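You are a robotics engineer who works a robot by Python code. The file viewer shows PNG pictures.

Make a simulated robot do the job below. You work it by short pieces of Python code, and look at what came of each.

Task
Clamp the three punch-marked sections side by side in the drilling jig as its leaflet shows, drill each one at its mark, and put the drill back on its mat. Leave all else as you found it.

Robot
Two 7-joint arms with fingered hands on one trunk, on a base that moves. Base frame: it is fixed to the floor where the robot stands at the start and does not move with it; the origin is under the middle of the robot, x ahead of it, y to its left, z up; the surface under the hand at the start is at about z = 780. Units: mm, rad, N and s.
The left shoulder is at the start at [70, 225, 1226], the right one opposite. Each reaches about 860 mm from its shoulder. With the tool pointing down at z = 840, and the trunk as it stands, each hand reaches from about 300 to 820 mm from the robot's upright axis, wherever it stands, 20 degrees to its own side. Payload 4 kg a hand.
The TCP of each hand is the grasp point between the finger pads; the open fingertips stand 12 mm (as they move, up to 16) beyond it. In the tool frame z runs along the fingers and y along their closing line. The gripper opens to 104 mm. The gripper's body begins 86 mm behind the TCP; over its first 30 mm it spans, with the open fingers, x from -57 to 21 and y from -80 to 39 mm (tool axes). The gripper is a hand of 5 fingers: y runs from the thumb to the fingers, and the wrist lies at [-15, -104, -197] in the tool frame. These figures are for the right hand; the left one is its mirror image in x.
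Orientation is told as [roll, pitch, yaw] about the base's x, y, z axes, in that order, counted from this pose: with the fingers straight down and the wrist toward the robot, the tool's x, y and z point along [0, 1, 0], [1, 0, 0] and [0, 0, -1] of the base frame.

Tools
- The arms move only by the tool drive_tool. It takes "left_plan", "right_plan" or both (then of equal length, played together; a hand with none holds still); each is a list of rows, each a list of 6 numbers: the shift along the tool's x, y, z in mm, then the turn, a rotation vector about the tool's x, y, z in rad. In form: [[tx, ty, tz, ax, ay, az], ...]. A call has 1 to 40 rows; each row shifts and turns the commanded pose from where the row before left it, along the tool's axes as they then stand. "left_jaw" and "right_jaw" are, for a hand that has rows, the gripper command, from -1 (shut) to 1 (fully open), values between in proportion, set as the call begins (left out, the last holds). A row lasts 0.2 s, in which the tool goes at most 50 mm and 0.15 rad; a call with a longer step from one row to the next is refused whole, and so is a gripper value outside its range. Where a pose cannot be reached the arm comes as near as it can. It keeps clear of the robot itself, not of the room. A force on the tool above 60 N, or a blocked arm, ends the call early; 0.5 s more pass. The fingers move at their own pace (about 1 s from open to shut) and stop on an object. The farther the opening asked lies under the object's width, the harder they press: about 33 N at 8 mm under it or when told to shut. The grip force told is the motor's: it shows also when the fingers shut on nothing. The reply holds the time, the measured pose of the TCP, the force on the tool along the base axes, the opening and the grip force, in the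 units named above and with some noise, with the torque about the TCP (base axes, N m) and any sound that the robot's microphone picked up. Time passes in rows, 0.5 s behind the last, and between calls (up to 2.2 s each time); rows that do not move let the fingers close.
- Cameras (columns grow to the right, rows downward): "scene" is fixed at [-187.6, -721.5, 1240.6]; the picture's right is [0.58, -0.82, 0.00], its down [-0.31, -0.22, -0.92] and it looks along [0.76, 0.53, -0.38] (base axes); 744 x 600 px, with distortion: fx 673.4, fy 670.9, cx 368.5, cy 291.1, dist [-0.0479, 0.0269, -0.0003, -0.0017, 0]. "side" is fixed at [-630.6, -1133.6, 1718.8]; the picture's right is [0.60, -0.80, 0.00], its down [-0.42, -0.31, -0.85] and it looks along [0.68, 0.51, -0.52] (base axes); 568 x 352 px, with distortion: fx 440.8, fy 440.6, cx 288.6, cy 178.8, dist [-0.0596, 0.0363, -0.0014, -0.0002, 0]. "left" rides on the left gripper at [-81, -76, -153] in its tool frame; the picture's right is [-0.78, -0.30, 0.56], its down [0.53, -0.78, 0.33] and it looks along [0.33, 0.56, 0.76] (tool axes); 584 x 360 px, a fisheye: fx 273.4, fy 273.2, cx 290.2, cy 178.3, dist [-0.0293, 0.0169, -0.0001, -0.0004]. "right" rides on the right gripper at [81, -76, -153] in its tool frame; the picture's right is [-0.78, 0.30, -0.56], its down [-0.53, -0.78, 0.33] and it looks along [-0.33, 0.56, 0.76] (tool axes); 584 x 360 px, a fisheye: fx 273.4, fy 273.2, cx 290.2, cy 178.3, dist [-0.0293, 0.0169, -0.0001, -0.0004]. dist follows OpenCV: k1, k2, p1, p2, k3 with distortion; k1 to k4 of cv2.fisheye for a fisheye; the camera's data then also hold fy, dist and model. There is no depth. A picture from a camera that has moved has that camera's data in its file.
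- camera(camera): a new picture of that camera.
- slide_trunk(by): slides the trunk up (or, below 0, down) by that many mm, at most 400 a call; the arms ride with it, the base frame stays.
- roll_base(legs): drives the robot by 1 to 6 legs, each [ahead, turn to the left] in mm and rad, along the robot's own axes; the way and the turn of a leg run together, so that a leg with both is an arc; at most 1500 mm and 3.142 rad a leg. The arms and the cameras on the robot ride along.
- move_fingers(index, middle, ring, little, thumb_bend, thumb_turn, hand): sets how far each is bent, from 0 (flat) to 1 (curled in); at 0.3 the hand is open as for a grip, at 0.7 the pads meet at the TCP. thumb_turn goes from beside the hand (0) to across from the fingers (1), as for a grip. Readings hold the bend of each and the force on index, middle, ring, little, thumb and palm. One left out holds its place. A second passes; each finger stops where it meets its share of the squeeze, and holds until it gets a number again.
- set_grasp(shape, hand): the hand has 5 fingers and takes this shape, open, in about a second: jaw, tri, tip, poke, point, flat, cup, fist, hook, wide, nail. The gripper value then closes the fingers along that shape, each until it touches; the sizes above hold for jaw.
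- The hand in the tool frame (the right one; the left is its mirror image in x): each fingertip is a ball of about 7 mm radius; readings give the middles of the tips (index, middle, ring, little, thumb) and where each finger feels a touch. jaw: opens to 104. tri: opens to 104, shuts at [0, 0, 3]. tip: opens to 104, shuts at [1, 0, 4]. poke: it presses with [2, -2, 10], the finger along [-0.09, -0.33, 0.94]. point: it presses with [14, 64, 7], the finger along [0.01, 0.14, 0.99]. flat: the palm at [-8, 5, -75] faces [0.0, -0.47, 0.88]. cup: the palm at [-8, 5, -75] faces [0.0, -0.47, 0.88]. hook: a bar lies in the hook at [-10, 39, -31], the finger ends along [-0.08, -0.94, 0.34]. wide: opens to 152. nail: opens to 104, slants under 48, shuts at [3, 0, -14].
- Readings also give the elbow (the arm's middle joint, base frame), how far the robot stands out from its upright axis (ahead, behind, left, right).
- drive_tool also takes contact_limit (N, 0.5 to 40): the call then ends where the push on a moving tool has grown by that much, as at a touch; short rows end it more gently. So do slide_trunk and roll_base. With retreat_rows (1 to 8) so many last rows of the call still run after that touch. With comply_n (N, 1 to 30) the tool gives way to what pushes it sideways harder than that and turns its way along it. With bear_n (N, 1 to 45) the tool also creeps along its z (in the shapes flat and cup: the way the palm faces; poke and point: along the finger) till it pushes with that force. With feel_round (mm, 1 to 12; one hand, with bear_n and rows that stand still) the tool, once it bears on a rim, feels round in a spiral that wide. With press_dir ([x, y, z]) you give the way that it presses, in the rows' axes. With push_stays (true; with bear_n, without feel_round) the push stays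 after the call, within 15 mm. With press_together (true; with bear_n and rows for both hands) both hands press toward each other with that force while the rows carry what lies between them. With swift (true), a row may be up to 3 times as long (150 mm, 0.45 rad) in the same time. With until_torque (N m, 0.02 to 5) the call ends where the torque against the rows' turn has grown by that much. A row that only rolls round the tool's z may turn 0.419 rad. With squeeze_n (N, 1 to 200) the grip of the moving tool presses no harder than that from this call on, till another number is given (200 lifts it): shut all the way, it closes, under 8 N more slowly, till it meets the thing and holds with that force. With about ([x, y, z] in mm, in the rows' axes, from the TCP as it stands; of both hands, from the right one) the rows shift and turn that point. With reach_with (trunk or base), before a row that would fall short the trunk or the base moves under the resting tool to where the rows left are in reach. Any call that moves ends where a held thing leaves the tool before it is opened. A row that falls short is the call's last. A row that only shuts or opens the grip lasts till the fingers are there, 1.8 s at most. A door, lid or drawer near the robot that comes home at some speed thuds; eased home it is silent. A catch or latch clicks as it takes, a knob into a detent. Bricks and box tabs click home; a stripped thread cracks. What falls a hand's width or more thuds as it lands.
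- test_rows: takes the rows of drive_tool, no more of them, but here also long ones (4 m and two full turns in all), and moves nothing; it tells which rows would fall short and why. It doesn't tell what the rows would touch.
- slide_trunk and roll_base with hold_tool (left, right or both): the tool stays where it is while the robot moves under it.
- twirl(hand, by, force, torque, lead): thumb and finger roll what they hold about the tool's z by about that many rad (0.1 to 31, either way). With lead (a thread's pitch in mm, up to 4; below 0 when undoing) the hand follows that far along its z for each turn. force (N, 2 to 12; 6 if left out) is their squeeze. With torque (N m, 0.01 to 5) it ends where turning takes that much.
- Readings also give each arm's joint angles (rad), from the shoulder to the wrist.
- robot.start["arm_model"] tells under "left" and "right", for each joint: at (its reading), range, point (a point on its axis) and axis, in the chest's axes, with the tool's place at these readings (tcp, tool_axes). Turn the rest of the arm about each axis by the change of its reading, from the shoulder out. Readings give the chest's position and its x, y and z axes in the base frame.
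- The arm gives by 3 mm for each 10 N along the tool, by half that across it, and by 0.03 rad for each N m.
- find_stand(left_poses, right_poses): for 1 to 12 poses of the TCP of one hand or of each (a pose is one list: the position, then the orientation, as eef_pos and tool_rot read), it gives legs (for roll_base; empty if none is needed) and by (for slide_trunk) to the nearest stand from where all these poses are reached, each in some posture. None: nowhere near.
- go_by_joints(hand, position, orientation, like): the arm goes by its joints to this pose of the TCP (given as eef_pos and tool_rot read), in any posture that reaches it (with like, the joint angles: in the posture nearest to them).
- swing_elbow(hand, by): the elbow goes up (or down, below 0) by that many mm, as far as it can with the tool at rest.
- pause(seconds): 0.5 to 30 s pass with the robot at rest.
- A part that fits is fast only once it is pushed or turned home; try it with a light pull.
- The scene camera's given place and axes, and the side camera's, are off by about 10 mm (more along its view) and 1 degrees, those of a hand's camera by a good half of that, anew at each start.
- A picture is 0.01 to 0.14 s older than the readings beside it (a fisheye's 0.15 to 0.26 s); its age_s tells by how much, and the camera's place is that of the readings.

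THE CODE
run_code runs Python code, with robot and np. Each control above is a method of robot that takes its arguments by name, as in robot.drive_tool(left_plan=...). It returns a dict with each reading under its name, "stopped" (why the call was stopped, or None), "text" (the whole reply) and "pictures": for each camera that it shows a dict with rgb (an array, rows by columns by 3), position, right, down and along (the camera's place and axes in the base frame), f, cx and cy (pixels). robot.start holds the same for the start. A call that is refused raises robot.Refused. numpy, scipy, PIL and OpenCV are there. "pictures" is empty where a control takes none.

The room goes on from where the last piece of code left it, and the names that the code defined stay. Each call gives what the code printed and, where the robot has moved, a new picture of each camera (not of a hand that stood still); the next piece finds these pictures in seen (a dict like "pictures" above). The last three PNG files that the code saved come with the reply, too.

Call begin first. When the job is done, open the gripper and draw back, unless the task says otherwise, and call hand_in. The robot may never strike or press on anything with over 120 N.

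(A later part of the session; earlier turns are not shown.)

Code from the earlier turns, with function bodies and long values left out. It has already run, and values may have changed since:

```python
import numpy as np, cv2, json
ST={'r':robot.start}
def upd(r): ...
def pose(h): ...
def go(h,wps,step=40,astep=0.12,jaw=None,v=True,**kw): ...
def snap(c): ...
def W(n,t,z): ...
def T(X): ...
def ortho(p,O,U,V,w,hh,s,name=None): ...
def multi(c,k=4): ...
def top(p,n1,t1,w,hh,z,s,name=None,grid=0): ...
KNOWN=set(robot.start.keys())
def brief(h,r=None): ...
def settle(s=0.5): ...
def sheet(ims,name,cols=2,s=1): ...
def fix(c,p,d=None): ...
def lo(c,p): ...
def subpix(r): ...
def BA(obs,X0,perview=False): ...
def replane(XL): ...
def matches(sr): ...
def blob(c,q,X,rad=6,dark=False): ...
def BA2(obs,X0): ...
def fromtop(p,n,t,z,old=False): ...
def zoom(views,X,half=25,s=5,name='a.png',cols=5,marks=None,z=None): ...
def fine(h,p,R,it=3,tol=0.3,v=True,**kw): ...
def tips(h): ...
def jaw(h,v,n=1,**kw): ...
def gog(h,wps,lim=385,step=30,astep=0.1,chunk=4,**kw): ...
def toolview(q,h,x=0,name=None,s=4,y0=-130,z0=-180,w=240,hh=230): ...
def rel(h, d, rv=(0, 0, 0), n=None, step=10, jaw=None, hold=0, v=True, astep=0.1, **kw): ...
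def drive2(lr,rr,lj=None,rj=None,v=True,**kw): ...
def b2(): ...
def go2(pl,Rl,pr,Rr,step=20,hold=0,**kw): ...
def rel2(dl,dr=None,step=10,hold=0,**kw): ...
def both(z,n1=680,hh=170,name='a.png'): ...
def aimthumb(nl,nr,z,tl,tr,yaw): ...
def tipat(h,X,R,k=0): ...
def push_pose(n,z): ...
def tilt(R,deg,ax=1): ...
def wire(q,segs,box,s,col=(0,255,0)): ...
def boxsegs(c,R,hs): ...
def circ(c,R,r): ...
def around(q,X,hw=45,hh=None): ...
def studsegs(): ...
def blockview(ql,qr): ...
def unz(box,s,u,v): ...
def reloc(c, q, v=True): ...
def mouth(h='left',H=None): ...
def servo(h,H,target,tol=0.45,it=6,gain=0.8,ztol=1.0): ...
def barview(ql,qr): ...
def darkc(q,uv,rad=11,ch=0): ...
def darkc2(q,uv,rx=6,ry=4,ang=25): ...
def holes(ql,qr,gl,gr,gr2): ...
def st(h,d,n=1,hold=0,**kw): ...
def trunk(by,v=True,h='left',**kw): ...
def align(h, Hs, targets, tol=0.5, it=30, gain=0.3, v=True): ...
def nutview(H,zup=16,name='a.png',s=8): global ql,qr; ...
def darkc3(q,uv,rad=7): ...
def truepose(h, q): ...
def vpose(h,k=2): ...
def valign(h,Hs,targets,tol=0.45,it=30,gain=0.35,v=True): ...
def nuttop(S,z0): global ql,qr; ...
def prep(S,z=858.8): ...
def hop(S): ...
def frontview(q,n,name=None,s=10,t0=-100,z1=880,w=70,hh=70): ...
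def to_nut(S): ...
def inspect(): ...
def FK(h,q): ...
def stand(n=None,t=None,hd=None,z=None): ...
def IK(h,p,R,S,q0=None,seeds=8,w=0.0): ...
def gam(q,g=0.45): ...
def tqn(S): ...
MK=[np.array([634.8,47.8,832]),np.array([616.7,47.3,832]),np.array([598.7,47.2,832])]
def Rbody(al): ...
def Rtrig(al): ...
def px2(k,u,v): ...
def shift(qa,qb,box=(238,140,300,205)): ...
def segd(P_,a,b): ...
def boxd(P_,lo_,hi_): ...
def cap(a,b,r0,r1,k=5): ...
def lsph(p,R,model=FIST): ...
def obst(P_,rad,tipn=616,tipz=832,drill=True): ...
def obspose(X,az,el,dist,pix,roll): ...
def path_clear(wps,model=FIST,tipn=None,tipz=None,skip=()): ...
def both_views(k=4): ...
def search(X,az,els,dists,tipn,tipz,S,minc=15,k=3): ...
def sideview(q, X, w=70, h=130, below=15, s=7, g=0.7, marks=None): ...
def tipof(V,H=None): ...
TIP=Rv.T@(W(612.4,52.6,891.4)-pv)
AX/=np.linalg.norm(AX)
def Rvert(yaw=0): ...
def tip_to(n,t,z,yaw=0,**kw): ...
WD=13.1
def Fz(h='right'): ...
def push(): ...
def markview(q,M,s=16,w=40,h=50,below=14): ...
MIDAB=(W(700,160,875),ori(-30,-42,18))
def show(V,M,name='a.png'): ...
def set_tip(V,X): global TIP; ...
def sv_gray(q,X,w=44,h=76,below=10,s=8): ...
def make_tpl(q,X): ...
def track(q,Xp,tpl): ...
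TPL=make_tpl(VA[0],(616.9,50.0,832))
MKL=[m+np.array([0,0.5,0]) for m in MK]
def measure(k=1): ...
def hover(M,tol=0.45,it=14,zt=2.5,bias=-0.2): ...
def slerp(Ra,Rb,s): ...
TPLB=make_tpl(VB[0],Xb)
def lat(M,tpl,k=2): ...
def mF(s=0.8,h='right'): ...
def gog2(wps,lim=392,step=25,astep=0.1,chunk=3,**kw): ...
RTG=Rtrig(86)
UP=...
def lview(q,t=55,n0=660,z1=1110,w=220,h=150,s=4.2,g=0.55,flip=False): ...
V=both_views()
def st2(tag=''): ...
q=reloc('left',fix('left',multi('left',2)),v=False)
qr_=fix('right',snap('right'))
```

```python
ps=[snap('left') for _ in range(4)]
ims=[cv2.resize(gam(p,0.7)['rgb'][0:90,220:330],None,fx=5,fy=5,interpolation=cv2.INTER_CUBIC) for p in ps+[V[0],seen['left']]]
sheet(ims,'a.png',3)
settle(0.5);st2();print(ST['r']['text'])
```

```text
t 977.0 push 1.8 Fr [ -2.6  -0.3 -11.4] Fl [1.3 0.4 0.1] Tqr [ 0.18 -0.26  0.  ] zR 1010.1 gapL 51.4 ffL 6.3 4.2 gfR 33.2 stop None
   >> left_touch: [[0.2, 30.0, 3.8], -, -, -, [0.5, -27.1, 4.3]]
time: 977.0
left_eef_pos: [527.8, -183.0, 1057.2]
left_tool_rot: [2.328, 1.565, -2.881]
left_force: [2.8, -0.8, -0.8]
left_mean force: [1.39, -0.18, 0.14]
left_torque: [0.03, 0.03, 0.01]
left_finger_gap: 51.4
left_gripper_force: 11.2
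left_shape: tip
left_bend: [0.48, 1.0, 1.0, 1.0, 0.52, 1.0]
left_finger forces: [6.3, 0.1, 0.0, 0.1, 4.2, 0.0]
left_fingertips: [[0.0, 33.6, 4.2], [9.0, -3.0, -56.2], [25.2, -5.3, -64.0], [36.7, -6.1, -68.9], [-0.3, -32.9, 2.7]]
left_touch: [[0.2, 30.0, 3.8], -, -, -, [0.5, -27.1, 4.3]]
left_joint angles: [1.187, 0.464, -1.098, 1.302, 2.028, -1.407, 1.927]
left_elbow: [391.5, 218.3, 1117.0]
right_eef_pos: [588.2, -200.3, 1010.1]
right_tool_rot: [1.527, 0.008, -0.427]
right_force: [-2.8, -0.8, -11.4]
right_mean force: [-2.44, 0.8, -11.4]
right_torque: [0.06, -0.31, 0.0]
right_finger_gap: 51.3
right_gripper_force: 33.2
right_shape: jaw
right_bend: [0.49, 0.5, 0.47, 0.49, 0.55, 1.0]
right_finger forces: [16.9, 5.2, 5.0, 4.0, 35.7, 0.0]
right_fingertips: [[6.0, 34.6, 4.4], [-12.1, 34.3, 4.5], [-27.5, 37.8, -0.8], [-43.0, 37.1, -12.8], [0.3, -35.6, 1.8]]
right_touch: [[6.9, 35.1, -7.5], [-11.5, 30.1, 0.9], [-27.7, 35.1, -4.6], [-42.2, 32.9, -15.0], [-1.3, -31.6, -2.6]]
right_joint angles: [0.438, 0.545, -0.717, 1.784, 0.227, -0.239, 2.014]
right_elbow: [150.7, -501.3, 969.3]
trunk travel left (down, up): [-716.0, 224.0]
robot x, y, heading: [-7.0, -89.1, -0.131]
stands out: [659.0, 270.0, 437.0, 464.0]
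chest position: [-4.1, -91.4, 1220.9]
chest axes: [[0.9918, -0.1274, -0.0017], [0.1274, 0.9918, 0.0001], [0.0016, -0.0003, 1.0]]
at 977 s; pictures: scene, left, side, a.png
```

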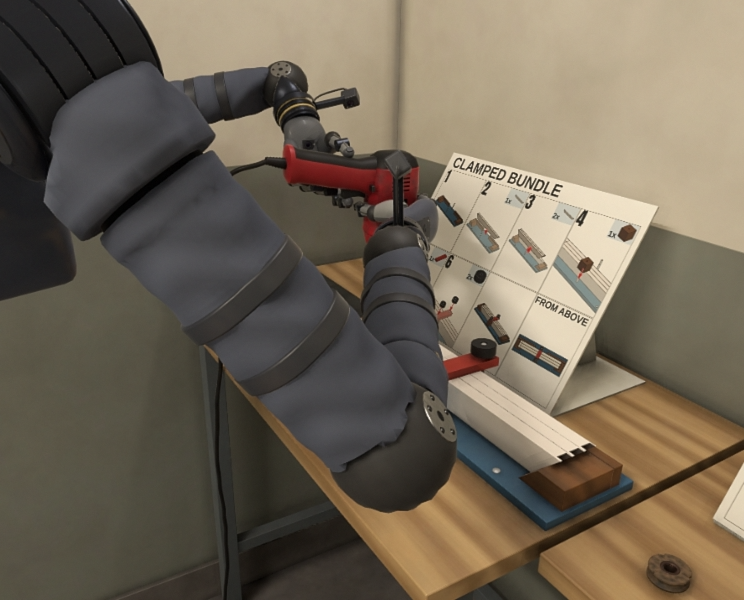

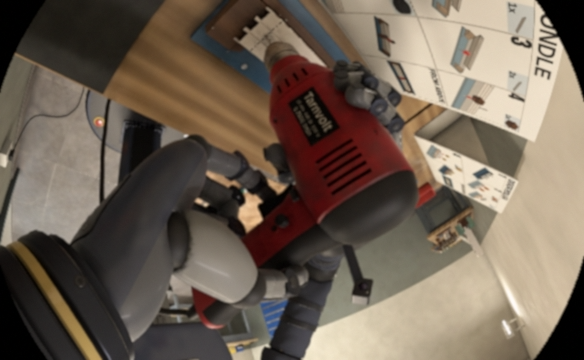

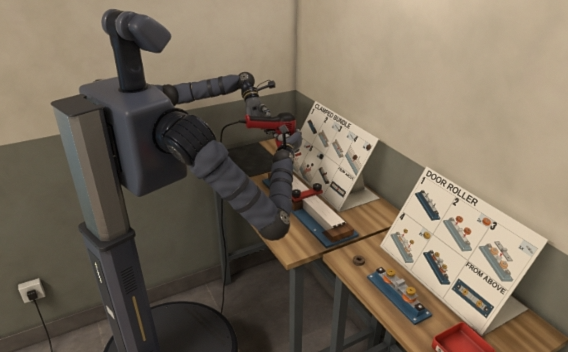

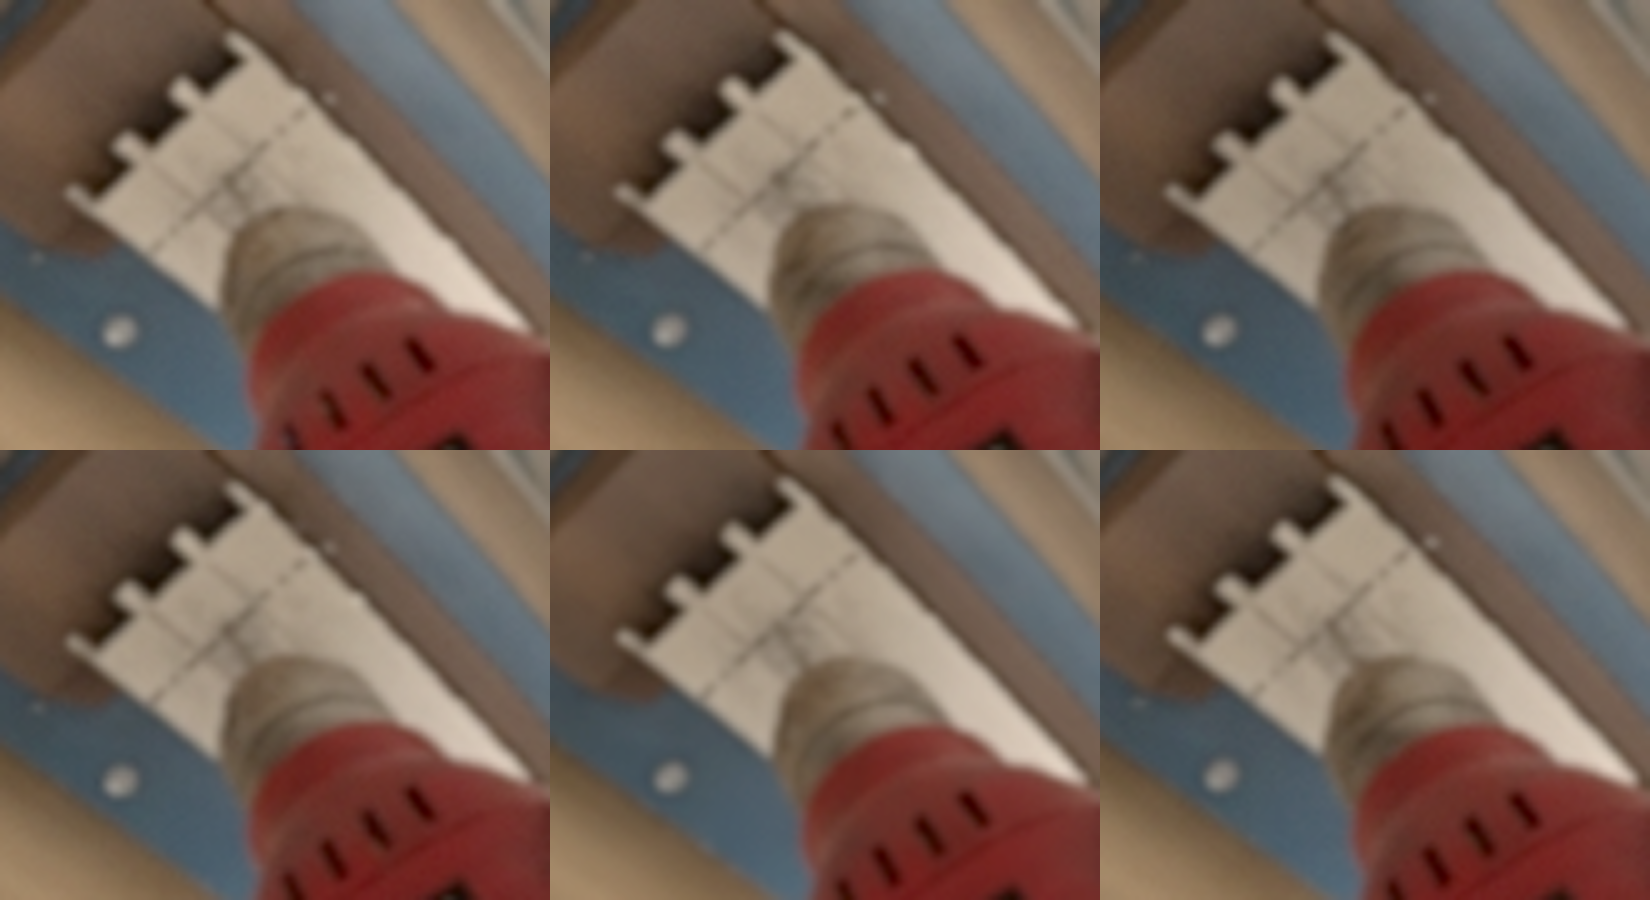

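```python
for k in range(3):
    trunk(-4,v=False,h='right',contact_limit=18);st2('fed');settle(0.6);st2('wait')
    if Fz()+Fz('left')+WD>12: break
```

```text
fed t 980.2 push 2.1 Fr [ -1.6  -2.  -11.3] Fl [2.2 1.  0.3] Tqr [ 0.13 -0.36  0.02] zR 1006.5 gapL 47.6 ffL 8.1 7.1 gfR 33.3 stop None
   >> left_touch: [[0.3, 27.9, 4.2], -, -, -, [1.5, -26.1, 3.8]]
wait t 980.9 push 0.9 Fr [ -2.2  -1.4 -11.9] Fl [ 1.1  1.  -0.3] Tqr [ 0.2  -0.41  0.02] zR 1006.4 gapL 46.2 ffL 9.7 9.2 gfR 32.7 stop None
   >> left_touch: [[1.0, 27.0, 3.4], -, -, -, [1.4, -26.2, 4.2]]
fed t 982.1 push 3.2 Fr [ -1.4  -0.5 -10.2] Fl [2.  0.2 0.3] Tqr [ 0.13 -0.37  0.06] zR 1002.9 gapL 51.2 ffL 6.3 4.0 gfR 32.4 stop None
   >> left_touch: [[-0.1, 30.1, 4.3], -, -, -, [1.4, -26.5, 4.0]]
wait t 982.9 push 1.6 Fr [ -0.9  -0.2 -11.6] Fl [1.1 1.  0.2] Tqr [ 0.14 -0.34 -0.02] zR 1002.4 gapL 48.9 ffL 7.7 5.6 gfR 33.1 stop None
   >> left_touch: [[0.0, 27.4, 4.3], -, -, -, [1.6, -26.0, 3.8]]
fed t 984.1 push 2.0 Fr [ -2.4  -0.8 -10.2] Fl [ 1.3  0.4 -0.9] Tqr [ 0.18 -0.36  0.03] zR 998.9 gapL 51.4 ffL 6.4 4.5 gfR 32.9 stop None
   >> left_touch: [[0.0, 29.6, 4.8], -, -, -, [1.6, -26.9, 3.1]]
wait t 984.8 push 1.9 Fr [ -2.1  -0.7 -11.1] Fl [ 2.1  0.6 -0. ] Tqr [ 0.14 -0.32  0.01] zR 997.9 gapL 49.8 ffL 6.8 4.3 gfR 33.3 stop None
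   >> left_touch: [[-0.2, 28.6, 3.6], -, -, -, [1.9, -25.9, 3.8]]
at 985 s; pictures: scene, right, left, side
```

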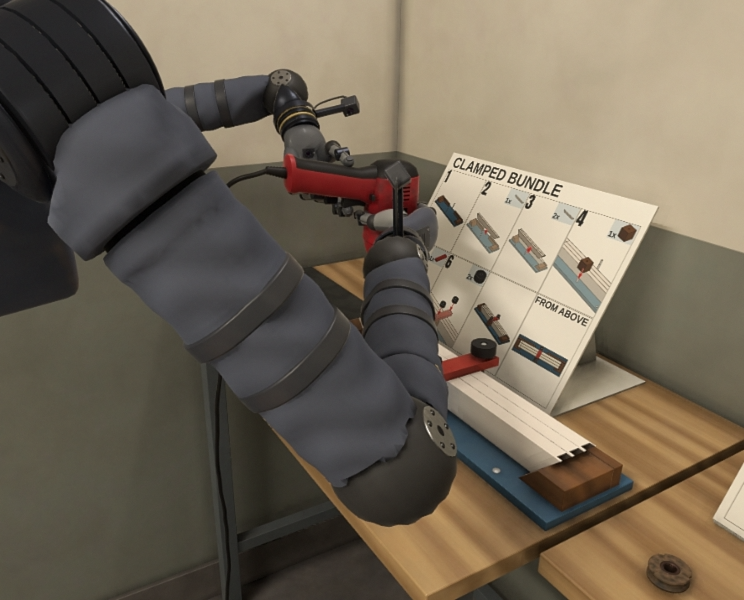

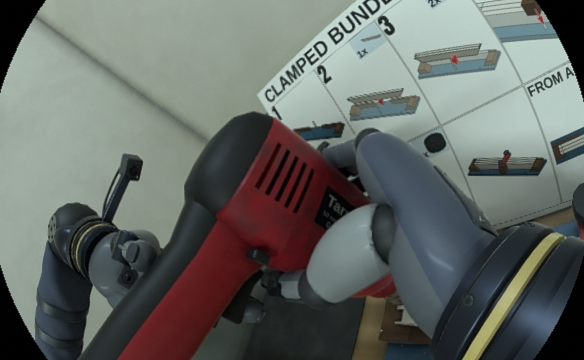

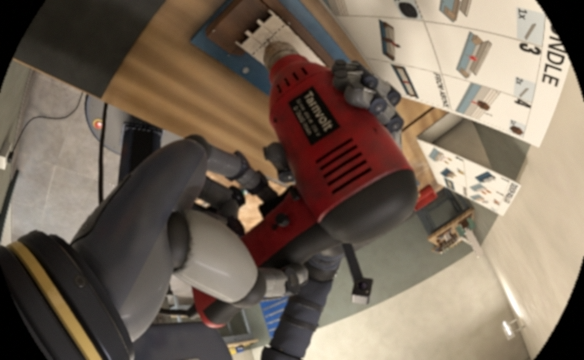

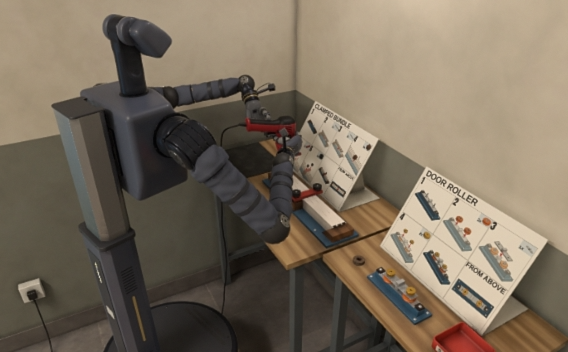

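```python
trunk(32,v=False,h='right');st2('out')
jaw('left',0.45,3);st2('released')
ps=[snap('left') for _ in range(3)];qr_=reloc('right',fix('right',snap('right')),v=False)
q=reloc('left',fix('left',ps[-1]),v=False)
sheet([lview(qr_,48,z1=1125),lview(q,48,z1=1125)],'a.png',1)
top(q,MK[1][0]+35,MK[1][1]+35,70,70,832,9,'b.png',10)
print(tips('right'),tips('left')[[0,4]])
sheet([cv2.resize(gam(p,0.7)['rgb'][0:90,220:330],None,fx=4,fy=4,interpolation=cv2.INTER_CUBIC) for p in ps],'c.png',3)
```

```text
out t 988.0 push -1.0 Fr [ -0.6  -0.2 -12.4] Fl [ 0.4  0.6 -1.7] Tqr [ 0.19 -0.33  0.06] zR 1029.6 gapL 46.8 ffL 10.9 9.3 gfR 33.5 stop None
   >> left_touch: [[-0.1, 26.8, 3.9], -, -, -, [1.5, -25.3, 4.2]]
released t 990.7 push 0.1 Fr [ -0.4  -0.4 -12.3] Fl [ 0.4  0.3 -0.8] Tqr [ 0.2  -0.34 -0.02] zR 1030.3 gapL 77.5 ffL 0.1 0.1 gfR 32.9 stop None
[[ 651.638   65.223 1034.452]
 [ 652.025   65.449 1018.325]
 [ 655.109   61.265 1002.064]
 [ 655.09    47.392  986.23 ]
 [ 583.306   64.266 1030.268]] [[ 555.822   47.421 1035.517]
 [ 555.989   47.935 1126.716]]
at 991 s; pictures: scene, right, left, side, a.png, b.png, c.png
```

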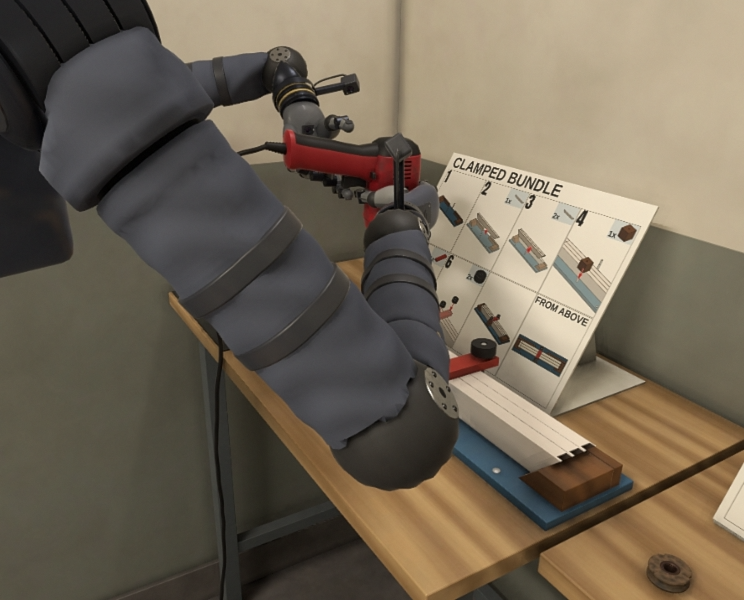

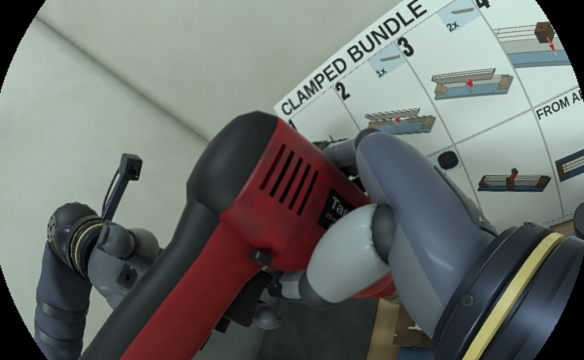

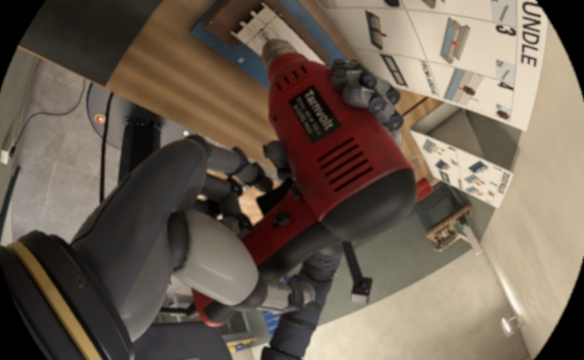

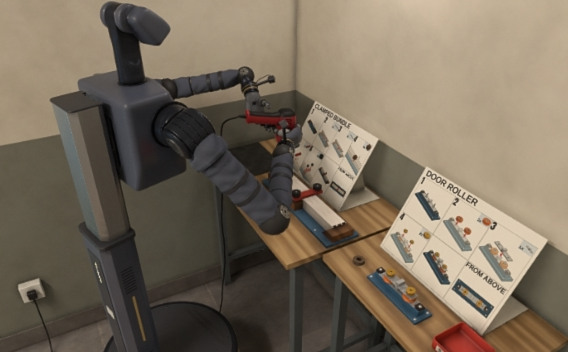

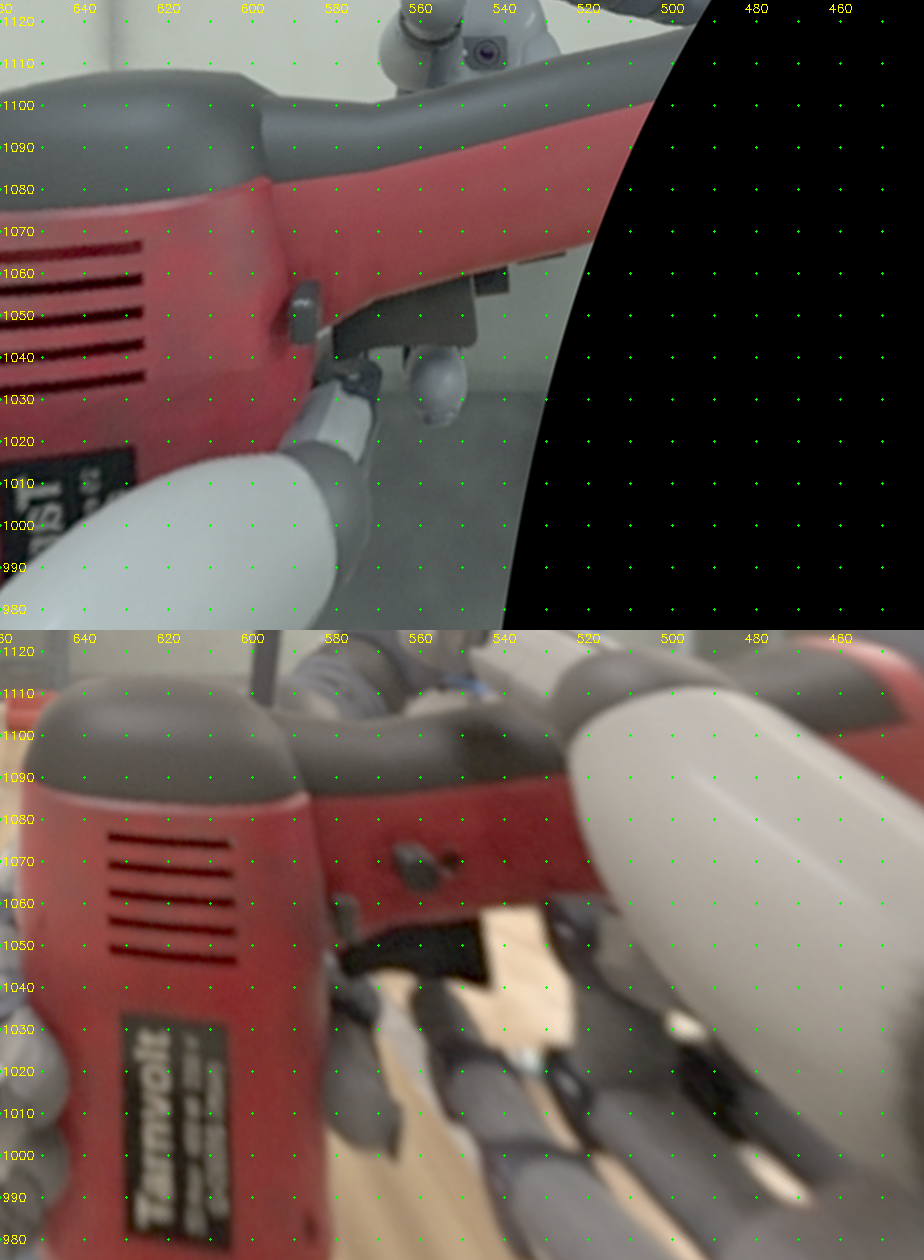

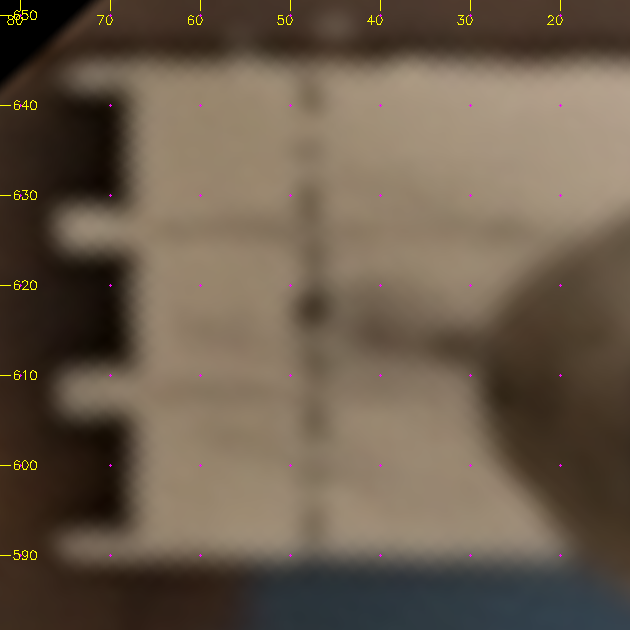

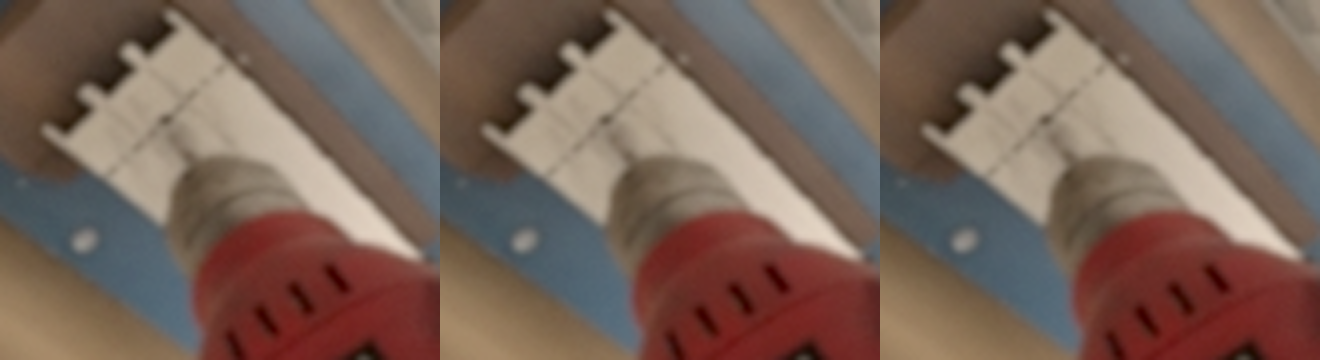

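```python
qr_h1=qr_
jaw('left',0.62,1)
p,R=pose('left');go('left',[(p+W(0,58,-3),R)],step=20,v=False)
rel('right',[18,-3,0],n=3,v=False)
trunk(-25,h='right',contact_limit=8);print('push',push());brief('right')
upd(robot.set_grasp(shape='fist',hand='left'))
pB,RB=obspose(W(622,47,838),-56,23,165,(450,100),20)
DN=[UP[2],UP[1],UP[0],(pB,RB)];print(path_clear(DN,tipn=635,tipz=832))
ok=gog2(DN,step=30,astep=0.12)
VB=both_views();print('push',Fz()+WD,T(tipof(VB)));show(VB,MKL[0])
```

```text
trunk -25 chest z 1222.8 F [-0.3 -0.  -7. ] stopped the force on the tool changed by as much as was asked; the commanded p
push 5.79
right t 996.1 ntz [ 636.8   59.1 1014. ] rpy [87.8 -0.1  0. ] F [-0.4  0.7 -6.6] Tq [ 0.09 -0.37  0.01] gap 49.7 gf 33.5 ff [19.4, 4.8, 5.3, 4.3, 34.7, 0.0] elb [ 355. -391.  981.] stopped: None
   >> left_mean force: [0.21, 0.08, 0.15]
   >> right_mean force: [0.51, 0.05, -7.31]
   >> right_touch: [[5.3, 36.6, -10.1], [-13.2, 28.8, 1.1], [-29.4, 33.8, -5.7], [-41.9, 33.1, -13.4], [0.7, -34.5, -19.7]]
{'leaf': 32, 'chuck': 46, 'body': 33, 'handle': 43, 'rhand': 32}
left t 1011.3 ntz [718.6 123.3 885.4] rpy [ 35.8 -36.3 -70.9] F [ 0.3 -0.7  0.4] Tq [ 0.   -0.01  0.01] gap 95.9 gf 0.1 ff [0.0, 0.0, 0.0, 0.0, 0.0, 0.0] elb [ 309.  311. 1139.] stopped: None
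   >> right_touch: [[5.6, 37.4, -9.5], [-10.4, 28.7, 0.7], [-28.1, 35.1, -4.8], [-41.0, 34.0, -14.9], [0.7, -35.4, -19.2]]
push 5.52 [637.151  46.713 832.985]
U [-0.762 -0.648  0.   ] cam [531.8 169.5 897.9]
at 1012 s; pictures: scene, right, left, side, a.png
```

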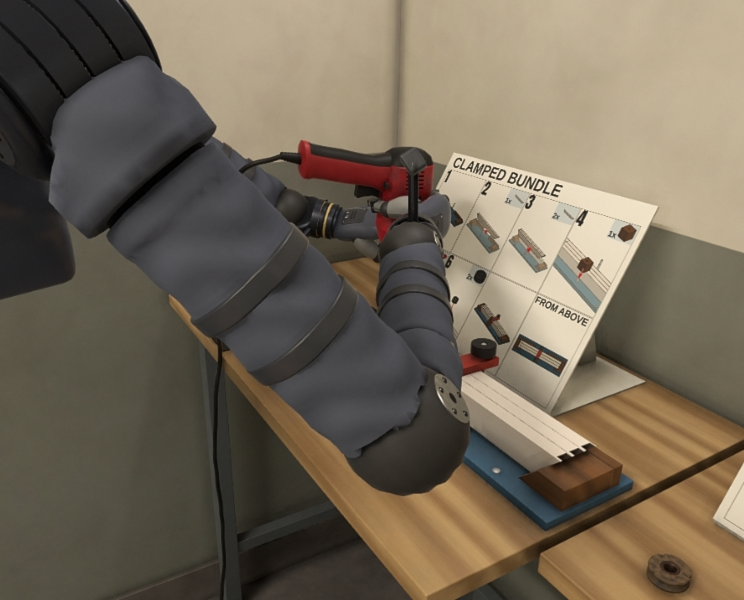

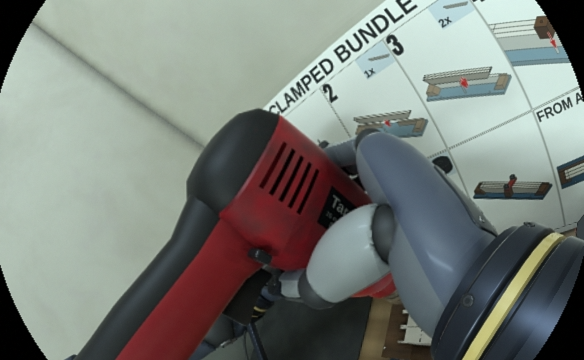

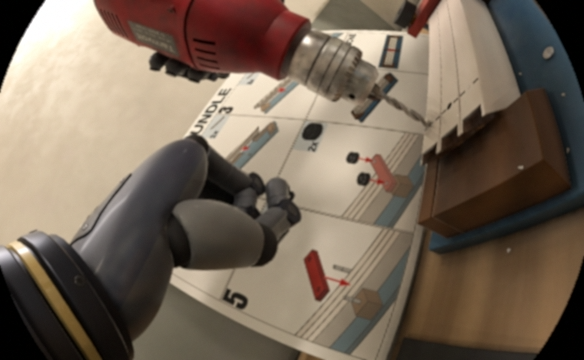

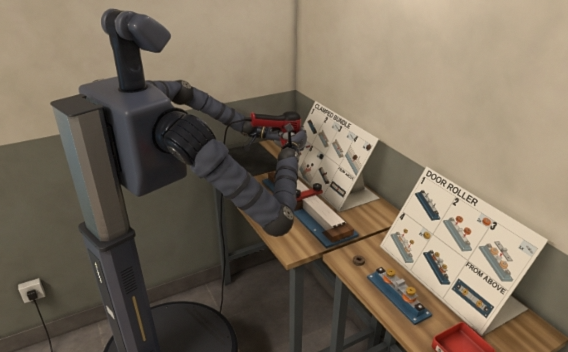

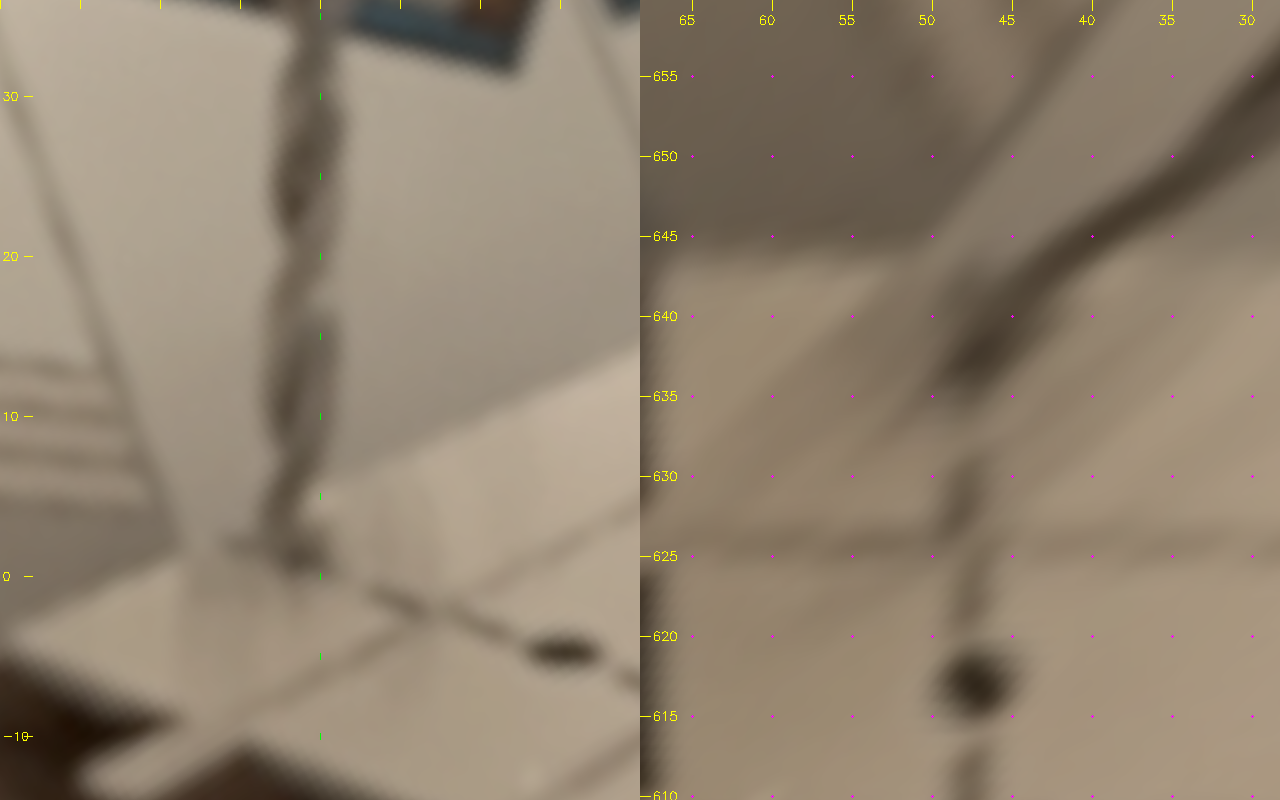

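```python
pA,RA=obspose(W(622,47,842),-15,24,128,(455,150),0)
print(path_clear([MIDAB,(pA,RA)],tipn=635,tipz=832))
gog('left',[MIDAB,(pA,RA)],step=30,astep=0.13,chunk=6)
VA=both_views();print('push',Fz()+WD,T(tipof(VA)));show(VA,MKL[0])
sv=[sideview(V[0],W(*MKL[0]),w=70,h=110,below=10,s=7) for V in (VA,VB)];sheet([s[0] for s in sv],'b.png',2)
```

```text
{'jig': 38, 'leaf': 33, 'chuck': 45, 'body': 33, 'rhand': 32}
left t 1014.2 ntz [679.4 154.1 852.3] rpy [ 11.9 -44.7 -12.9] F [-0.1 -0.3 -0.6] Tq [-0.02  0.02  0.  ] gap 95.9 gf 0.0 ff [0.0, 0.0, 0.0, 0.0, 0.0, 0.1] elb [ 232.  342. 1039.] stopped: None
   >> right_touch: [[6.1, 35.8, -9.6], [-11.0, 28.5, 0.4], [-27.9, 35.4, -5.5], [-42.7, 34.0, -15.0], [-0.1, -35.5, -18.8]]
push 5.38 [637.382  46.528 832.977]
U [-0.18  -0.984  0.   ] cam [509.7  71.2 890.5]
at 1015 s; pictures: scene, left, side, a.png, b.png
```

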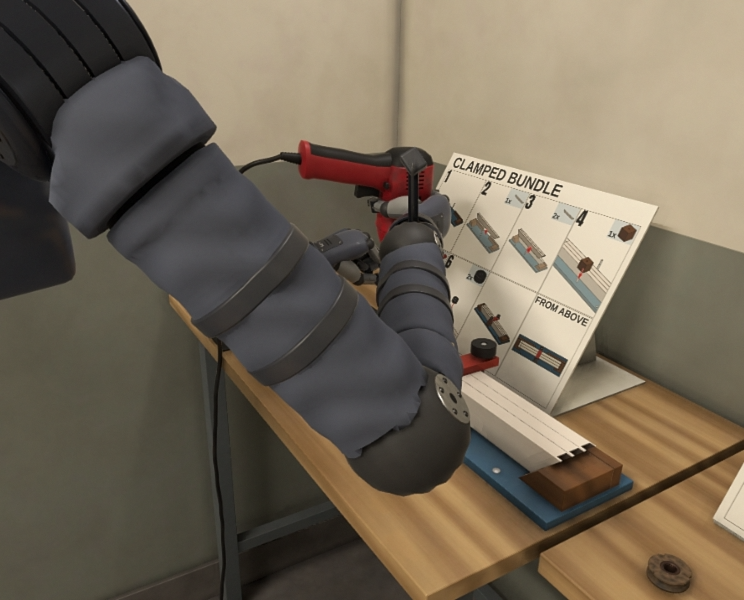

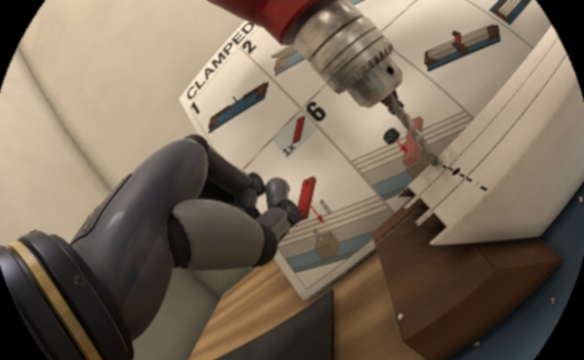

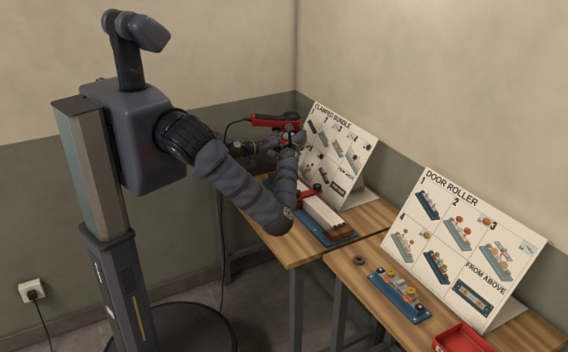

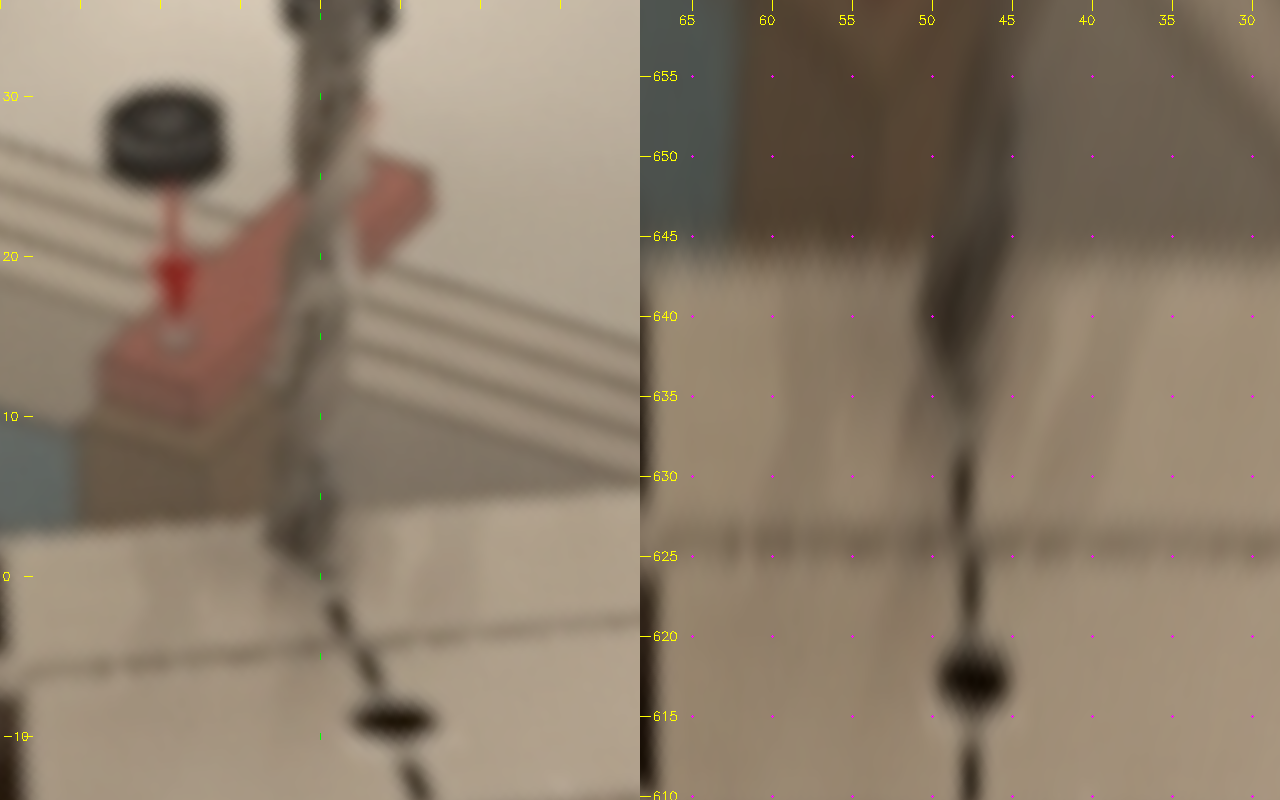

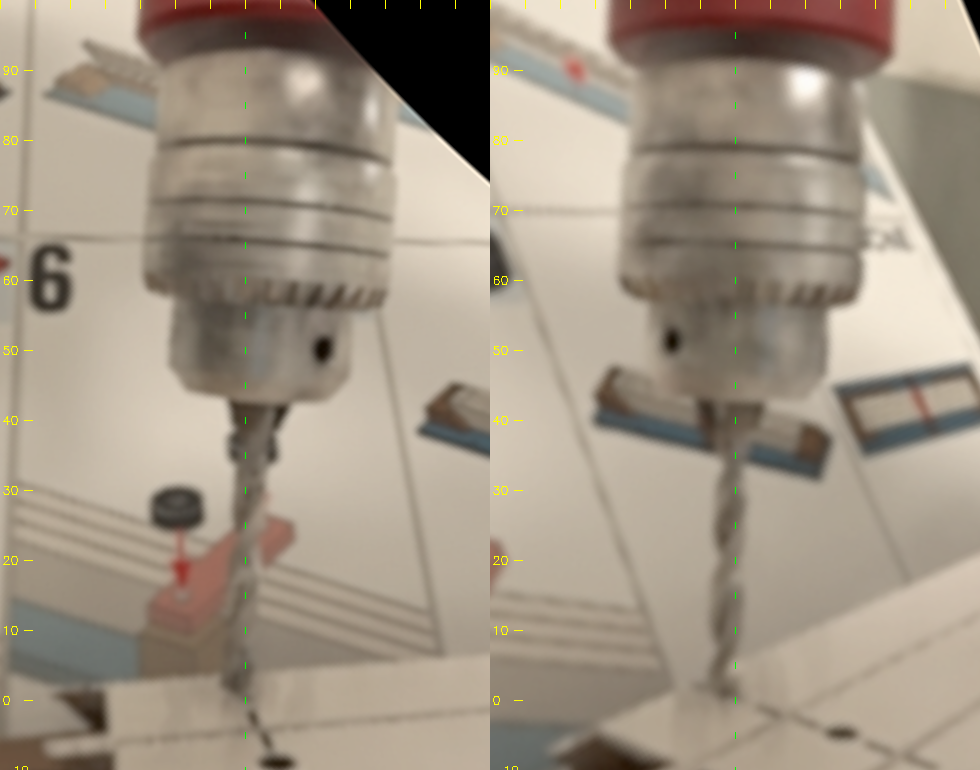

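```python
def sv_gray(q,X,w=44,h=76,below=10,s=8,ax=None):
    d=X-q['position'];d[2]=0;d/=np.linalg.norm(d);U=np.array([d[1],-d[0],0]);a=np.array([0,0,1.]) if ax is None else ax/np.linalg.norm(ax)
    U2=U-(U@a)*a;U2/=np.linalg.norm(U2);O=X-U2*w/2+a*(h-below)
    im=ortho(q,O,U2,-a,w,h,s);return cv2.cvtColor(im,cv2.COLOR_RGB2GRAY).astype(np.float32),U
def make_tpl(q,X,ax=None):
    g,U=sv_gray(q,W(*X),ax=ax);s=8;c=22*s;v=lambda z:int((66-z)*s)
    t1=g[v(56):v(1),c-11*s:c+11*s].copy();m1=np.zeros_like(t1,np.uint8);m1[:14*s,:]=255;m1[:,9*s:13*s]=255
    t2=g[v(9):v(1),c-4*s:c+4*s].copy()
    return t1,m1,t2
def calib(VA,VB,M,a,b):
    # a,b: (offset at the tip, offset 70 mm up) in the two views
    global TPL,TPLB,AX
    Us=np.array([T(sideview(V[0],W(*M),4,4,2,1)[2])[:2] for V in(VA,VB)])
    d=np.linalg.solve(Us,[a[0],b[0]]);s=np.linalg.solve(Us,[(a[1]-a[0])/70,(b[1]-b[0])/70])
    X=np.array([M[0]+d[0],M[1]+d[1],832]);ax=W(s[0],s[1],1);ax/=np.linalg.norm(ax)
    set_tip(VA,X);AX=truepose('right',VA[1])[1].T@ax
    TPL=make_tpl(VA[0],X,ax);TPLB=make_tpl(VB[0],X,ax);print('tip off',d.round(2),'lean deg',np.degrees(s).round(1),'TIP',TIP.round(1),'AX',AX.round(3))
calib(VA,VB,MKL[0],(-1.45,3.7),(-1.7,1.1))
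def measure(k=1):
    ql=reloc('left',fix('left',multi('left',k)),v=False);qr=reloc('right',fix('right',multi('right',1)),v=False);V=(ql,qr)
    Xp=tipof(V);du,dv,du2,c1,c2,U=track(ql,Xp,TPL)
    X=T(Xp)+[0,du/U[1],0];set_tip(V,X)
    return X,V,tuple(round(float(x),2) for x in(du,du2,dv,c1,c2))
rel('right',[0,0,4.5],n=1,v=False)
m=mouth('right',TIP);tip_to(MKL[0][0],MKL[0][1],836,step=5,astep=0.025)
ok=hover(MKL[0]+[0.5,0,0],bias=0.1)
trunk(-10,h='right',contact_limit=9);print('push',push())
X,VA,inf=measure(4);print(X-MKL[0],inf);show(VA,MKL[0])
```

```text
tip off [1.16 1.26] lean deg [ 0.8 -4.4] TIP [-182.8   -1.3   -2.8] AX [ 0.994  0.011 -0.113]
right t 1016.9 ntz [ 633.9   71.8 1018.7] rpy [83.7 -0.9 -0.1] F [  0.3   0.  -13.4] Tq [ 0.17 -0.35  0.  ] gap 49.3 gf 33.0 ff [19.2, 5.4, 5.6, 3.8, 34.6, 0.0] elb [ 368. -387.  982.] stopped: None
   >> right_touch: [[6.7, 37.9, -9.9], [-11.2, 28.9, 0.7], [-28.3, 34.9, -4.7], [-41.3, 34.2, -15.5], [0.5, -35.3, -19.5]]
0 1016.9 [ 0.95 -1.83  5.28] (1.85, 2.0, -0.01, 0.91, 0.63) Fz -13.4
1 1017.3 [-0.34  0.02  2.72] (-0.17, -0.48, -0.4, 0.94, 0.83) Fz -13.8
trunk -10 chest z 1213.9 F [-0.4  0.  -8.2] stopped the force on the tool changed by as much as was asked; the commanded p
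push 4.0
[ 1.356 -0.194 -0.796] (0.61, 0.73, 0.5, 0.92, 0.95)
U [-0.187 -0.982  0.   ] cam [510.4  72.  882.6]
at 1020 s; pictures: scene, right, left, side, a.png
```

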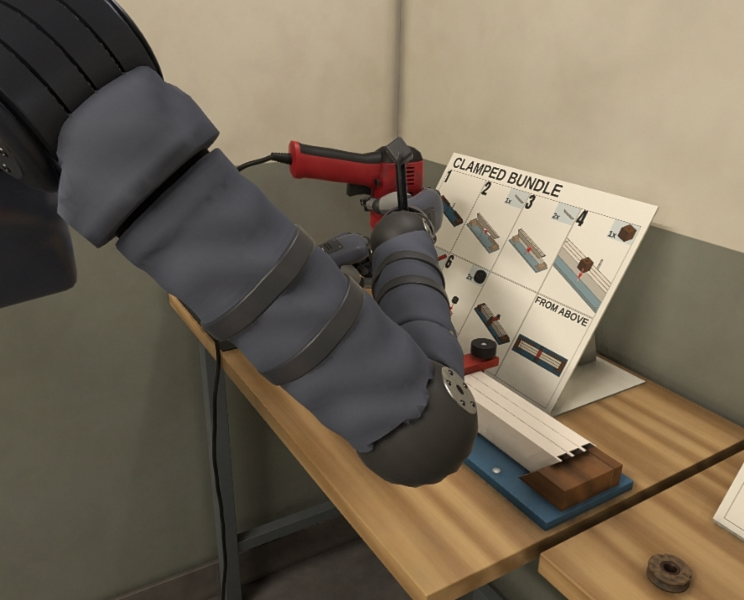

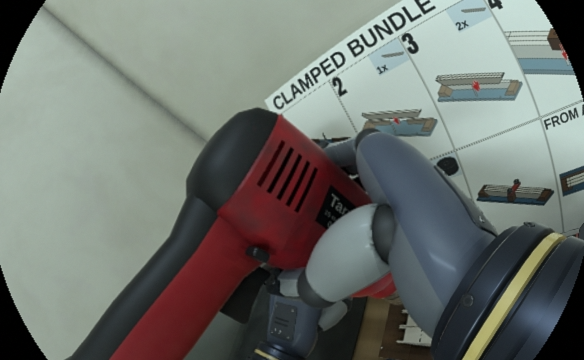

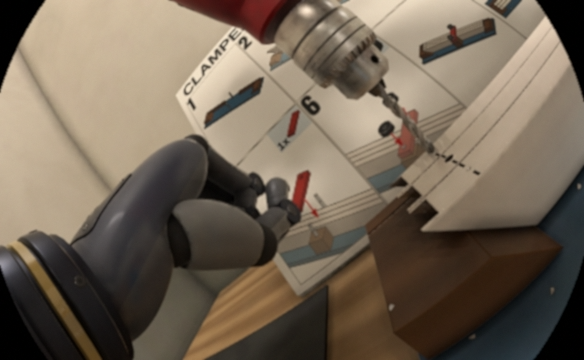

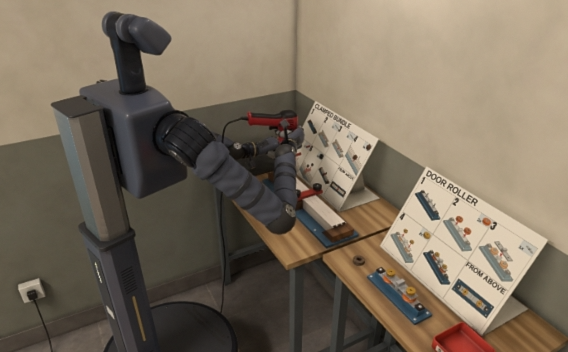

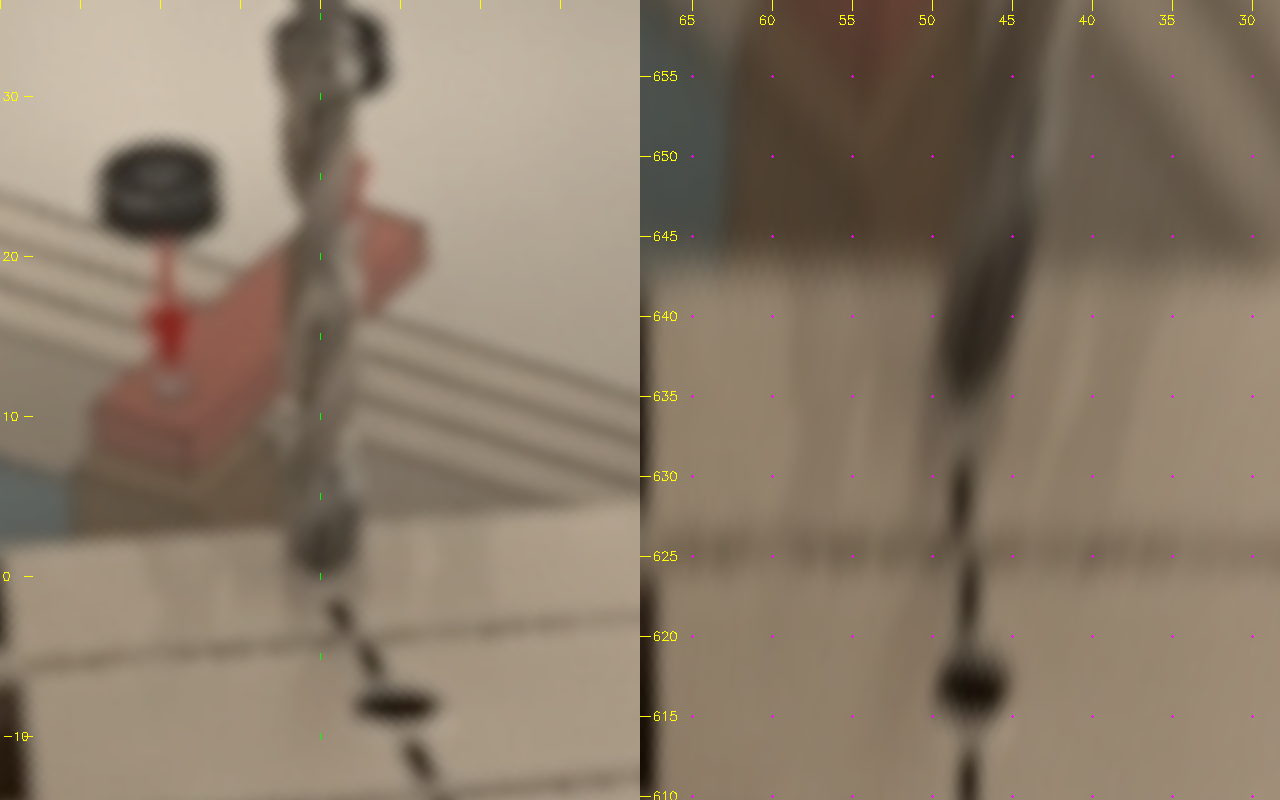

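```python
def preload(Ft=17,it=4):
    for k in range(it):
        F=push()
        if F>Ft-3: break
        trunk(-max(2,min(5,(Ft-F)/3.2)),v=False,h='right',contact_limit=Ft+4-F)
    print('push',round(push(),1))
preload()
a=lat(MKL[0],TPL,3);print('A',a[:5]);qA=a[5]
gog('left',[MIDAB,(pB,RB)],step=30,astep=0.13,chunk=6)
F=mF();b=lat(MKL[0],TPLB,4);print('B',b[:5],F)
sheet([markview(qA,MKL[0])[0],markview(b[5],MKL[0])[0]],'a.png',2)
```

```text
push 15.7
A (0.27, 0.41, 0.17, 0.89, 0.96)
left t 1025.0 ntz [720.  124.2 885.9] rpy [ 36.3 -36.  -71. ] F [ 0.  -0.5  0. ] Tq [-0.   -0.02  0.01] gap 95.9 gf 0.1 ff [0.0, 0.0, 0.0, 0.0, 0.0, 0.0] elb [ 306.  315. 1133.] stopped: None
   >> right_touch: [[7.2, 36.0, -9.9], [-11.1, 28.4, 0.6], [-27.1, 35.4, -5.3], [-41.3, 33.3, -13.9], [0.4, -34.6, -19.4]]
B (0.53, 0.69, -0.79, 0.87, 0.9) [-0.557  1.395  2.48 ]
at 1026 s; pictures: scene, left, side, a.png
```

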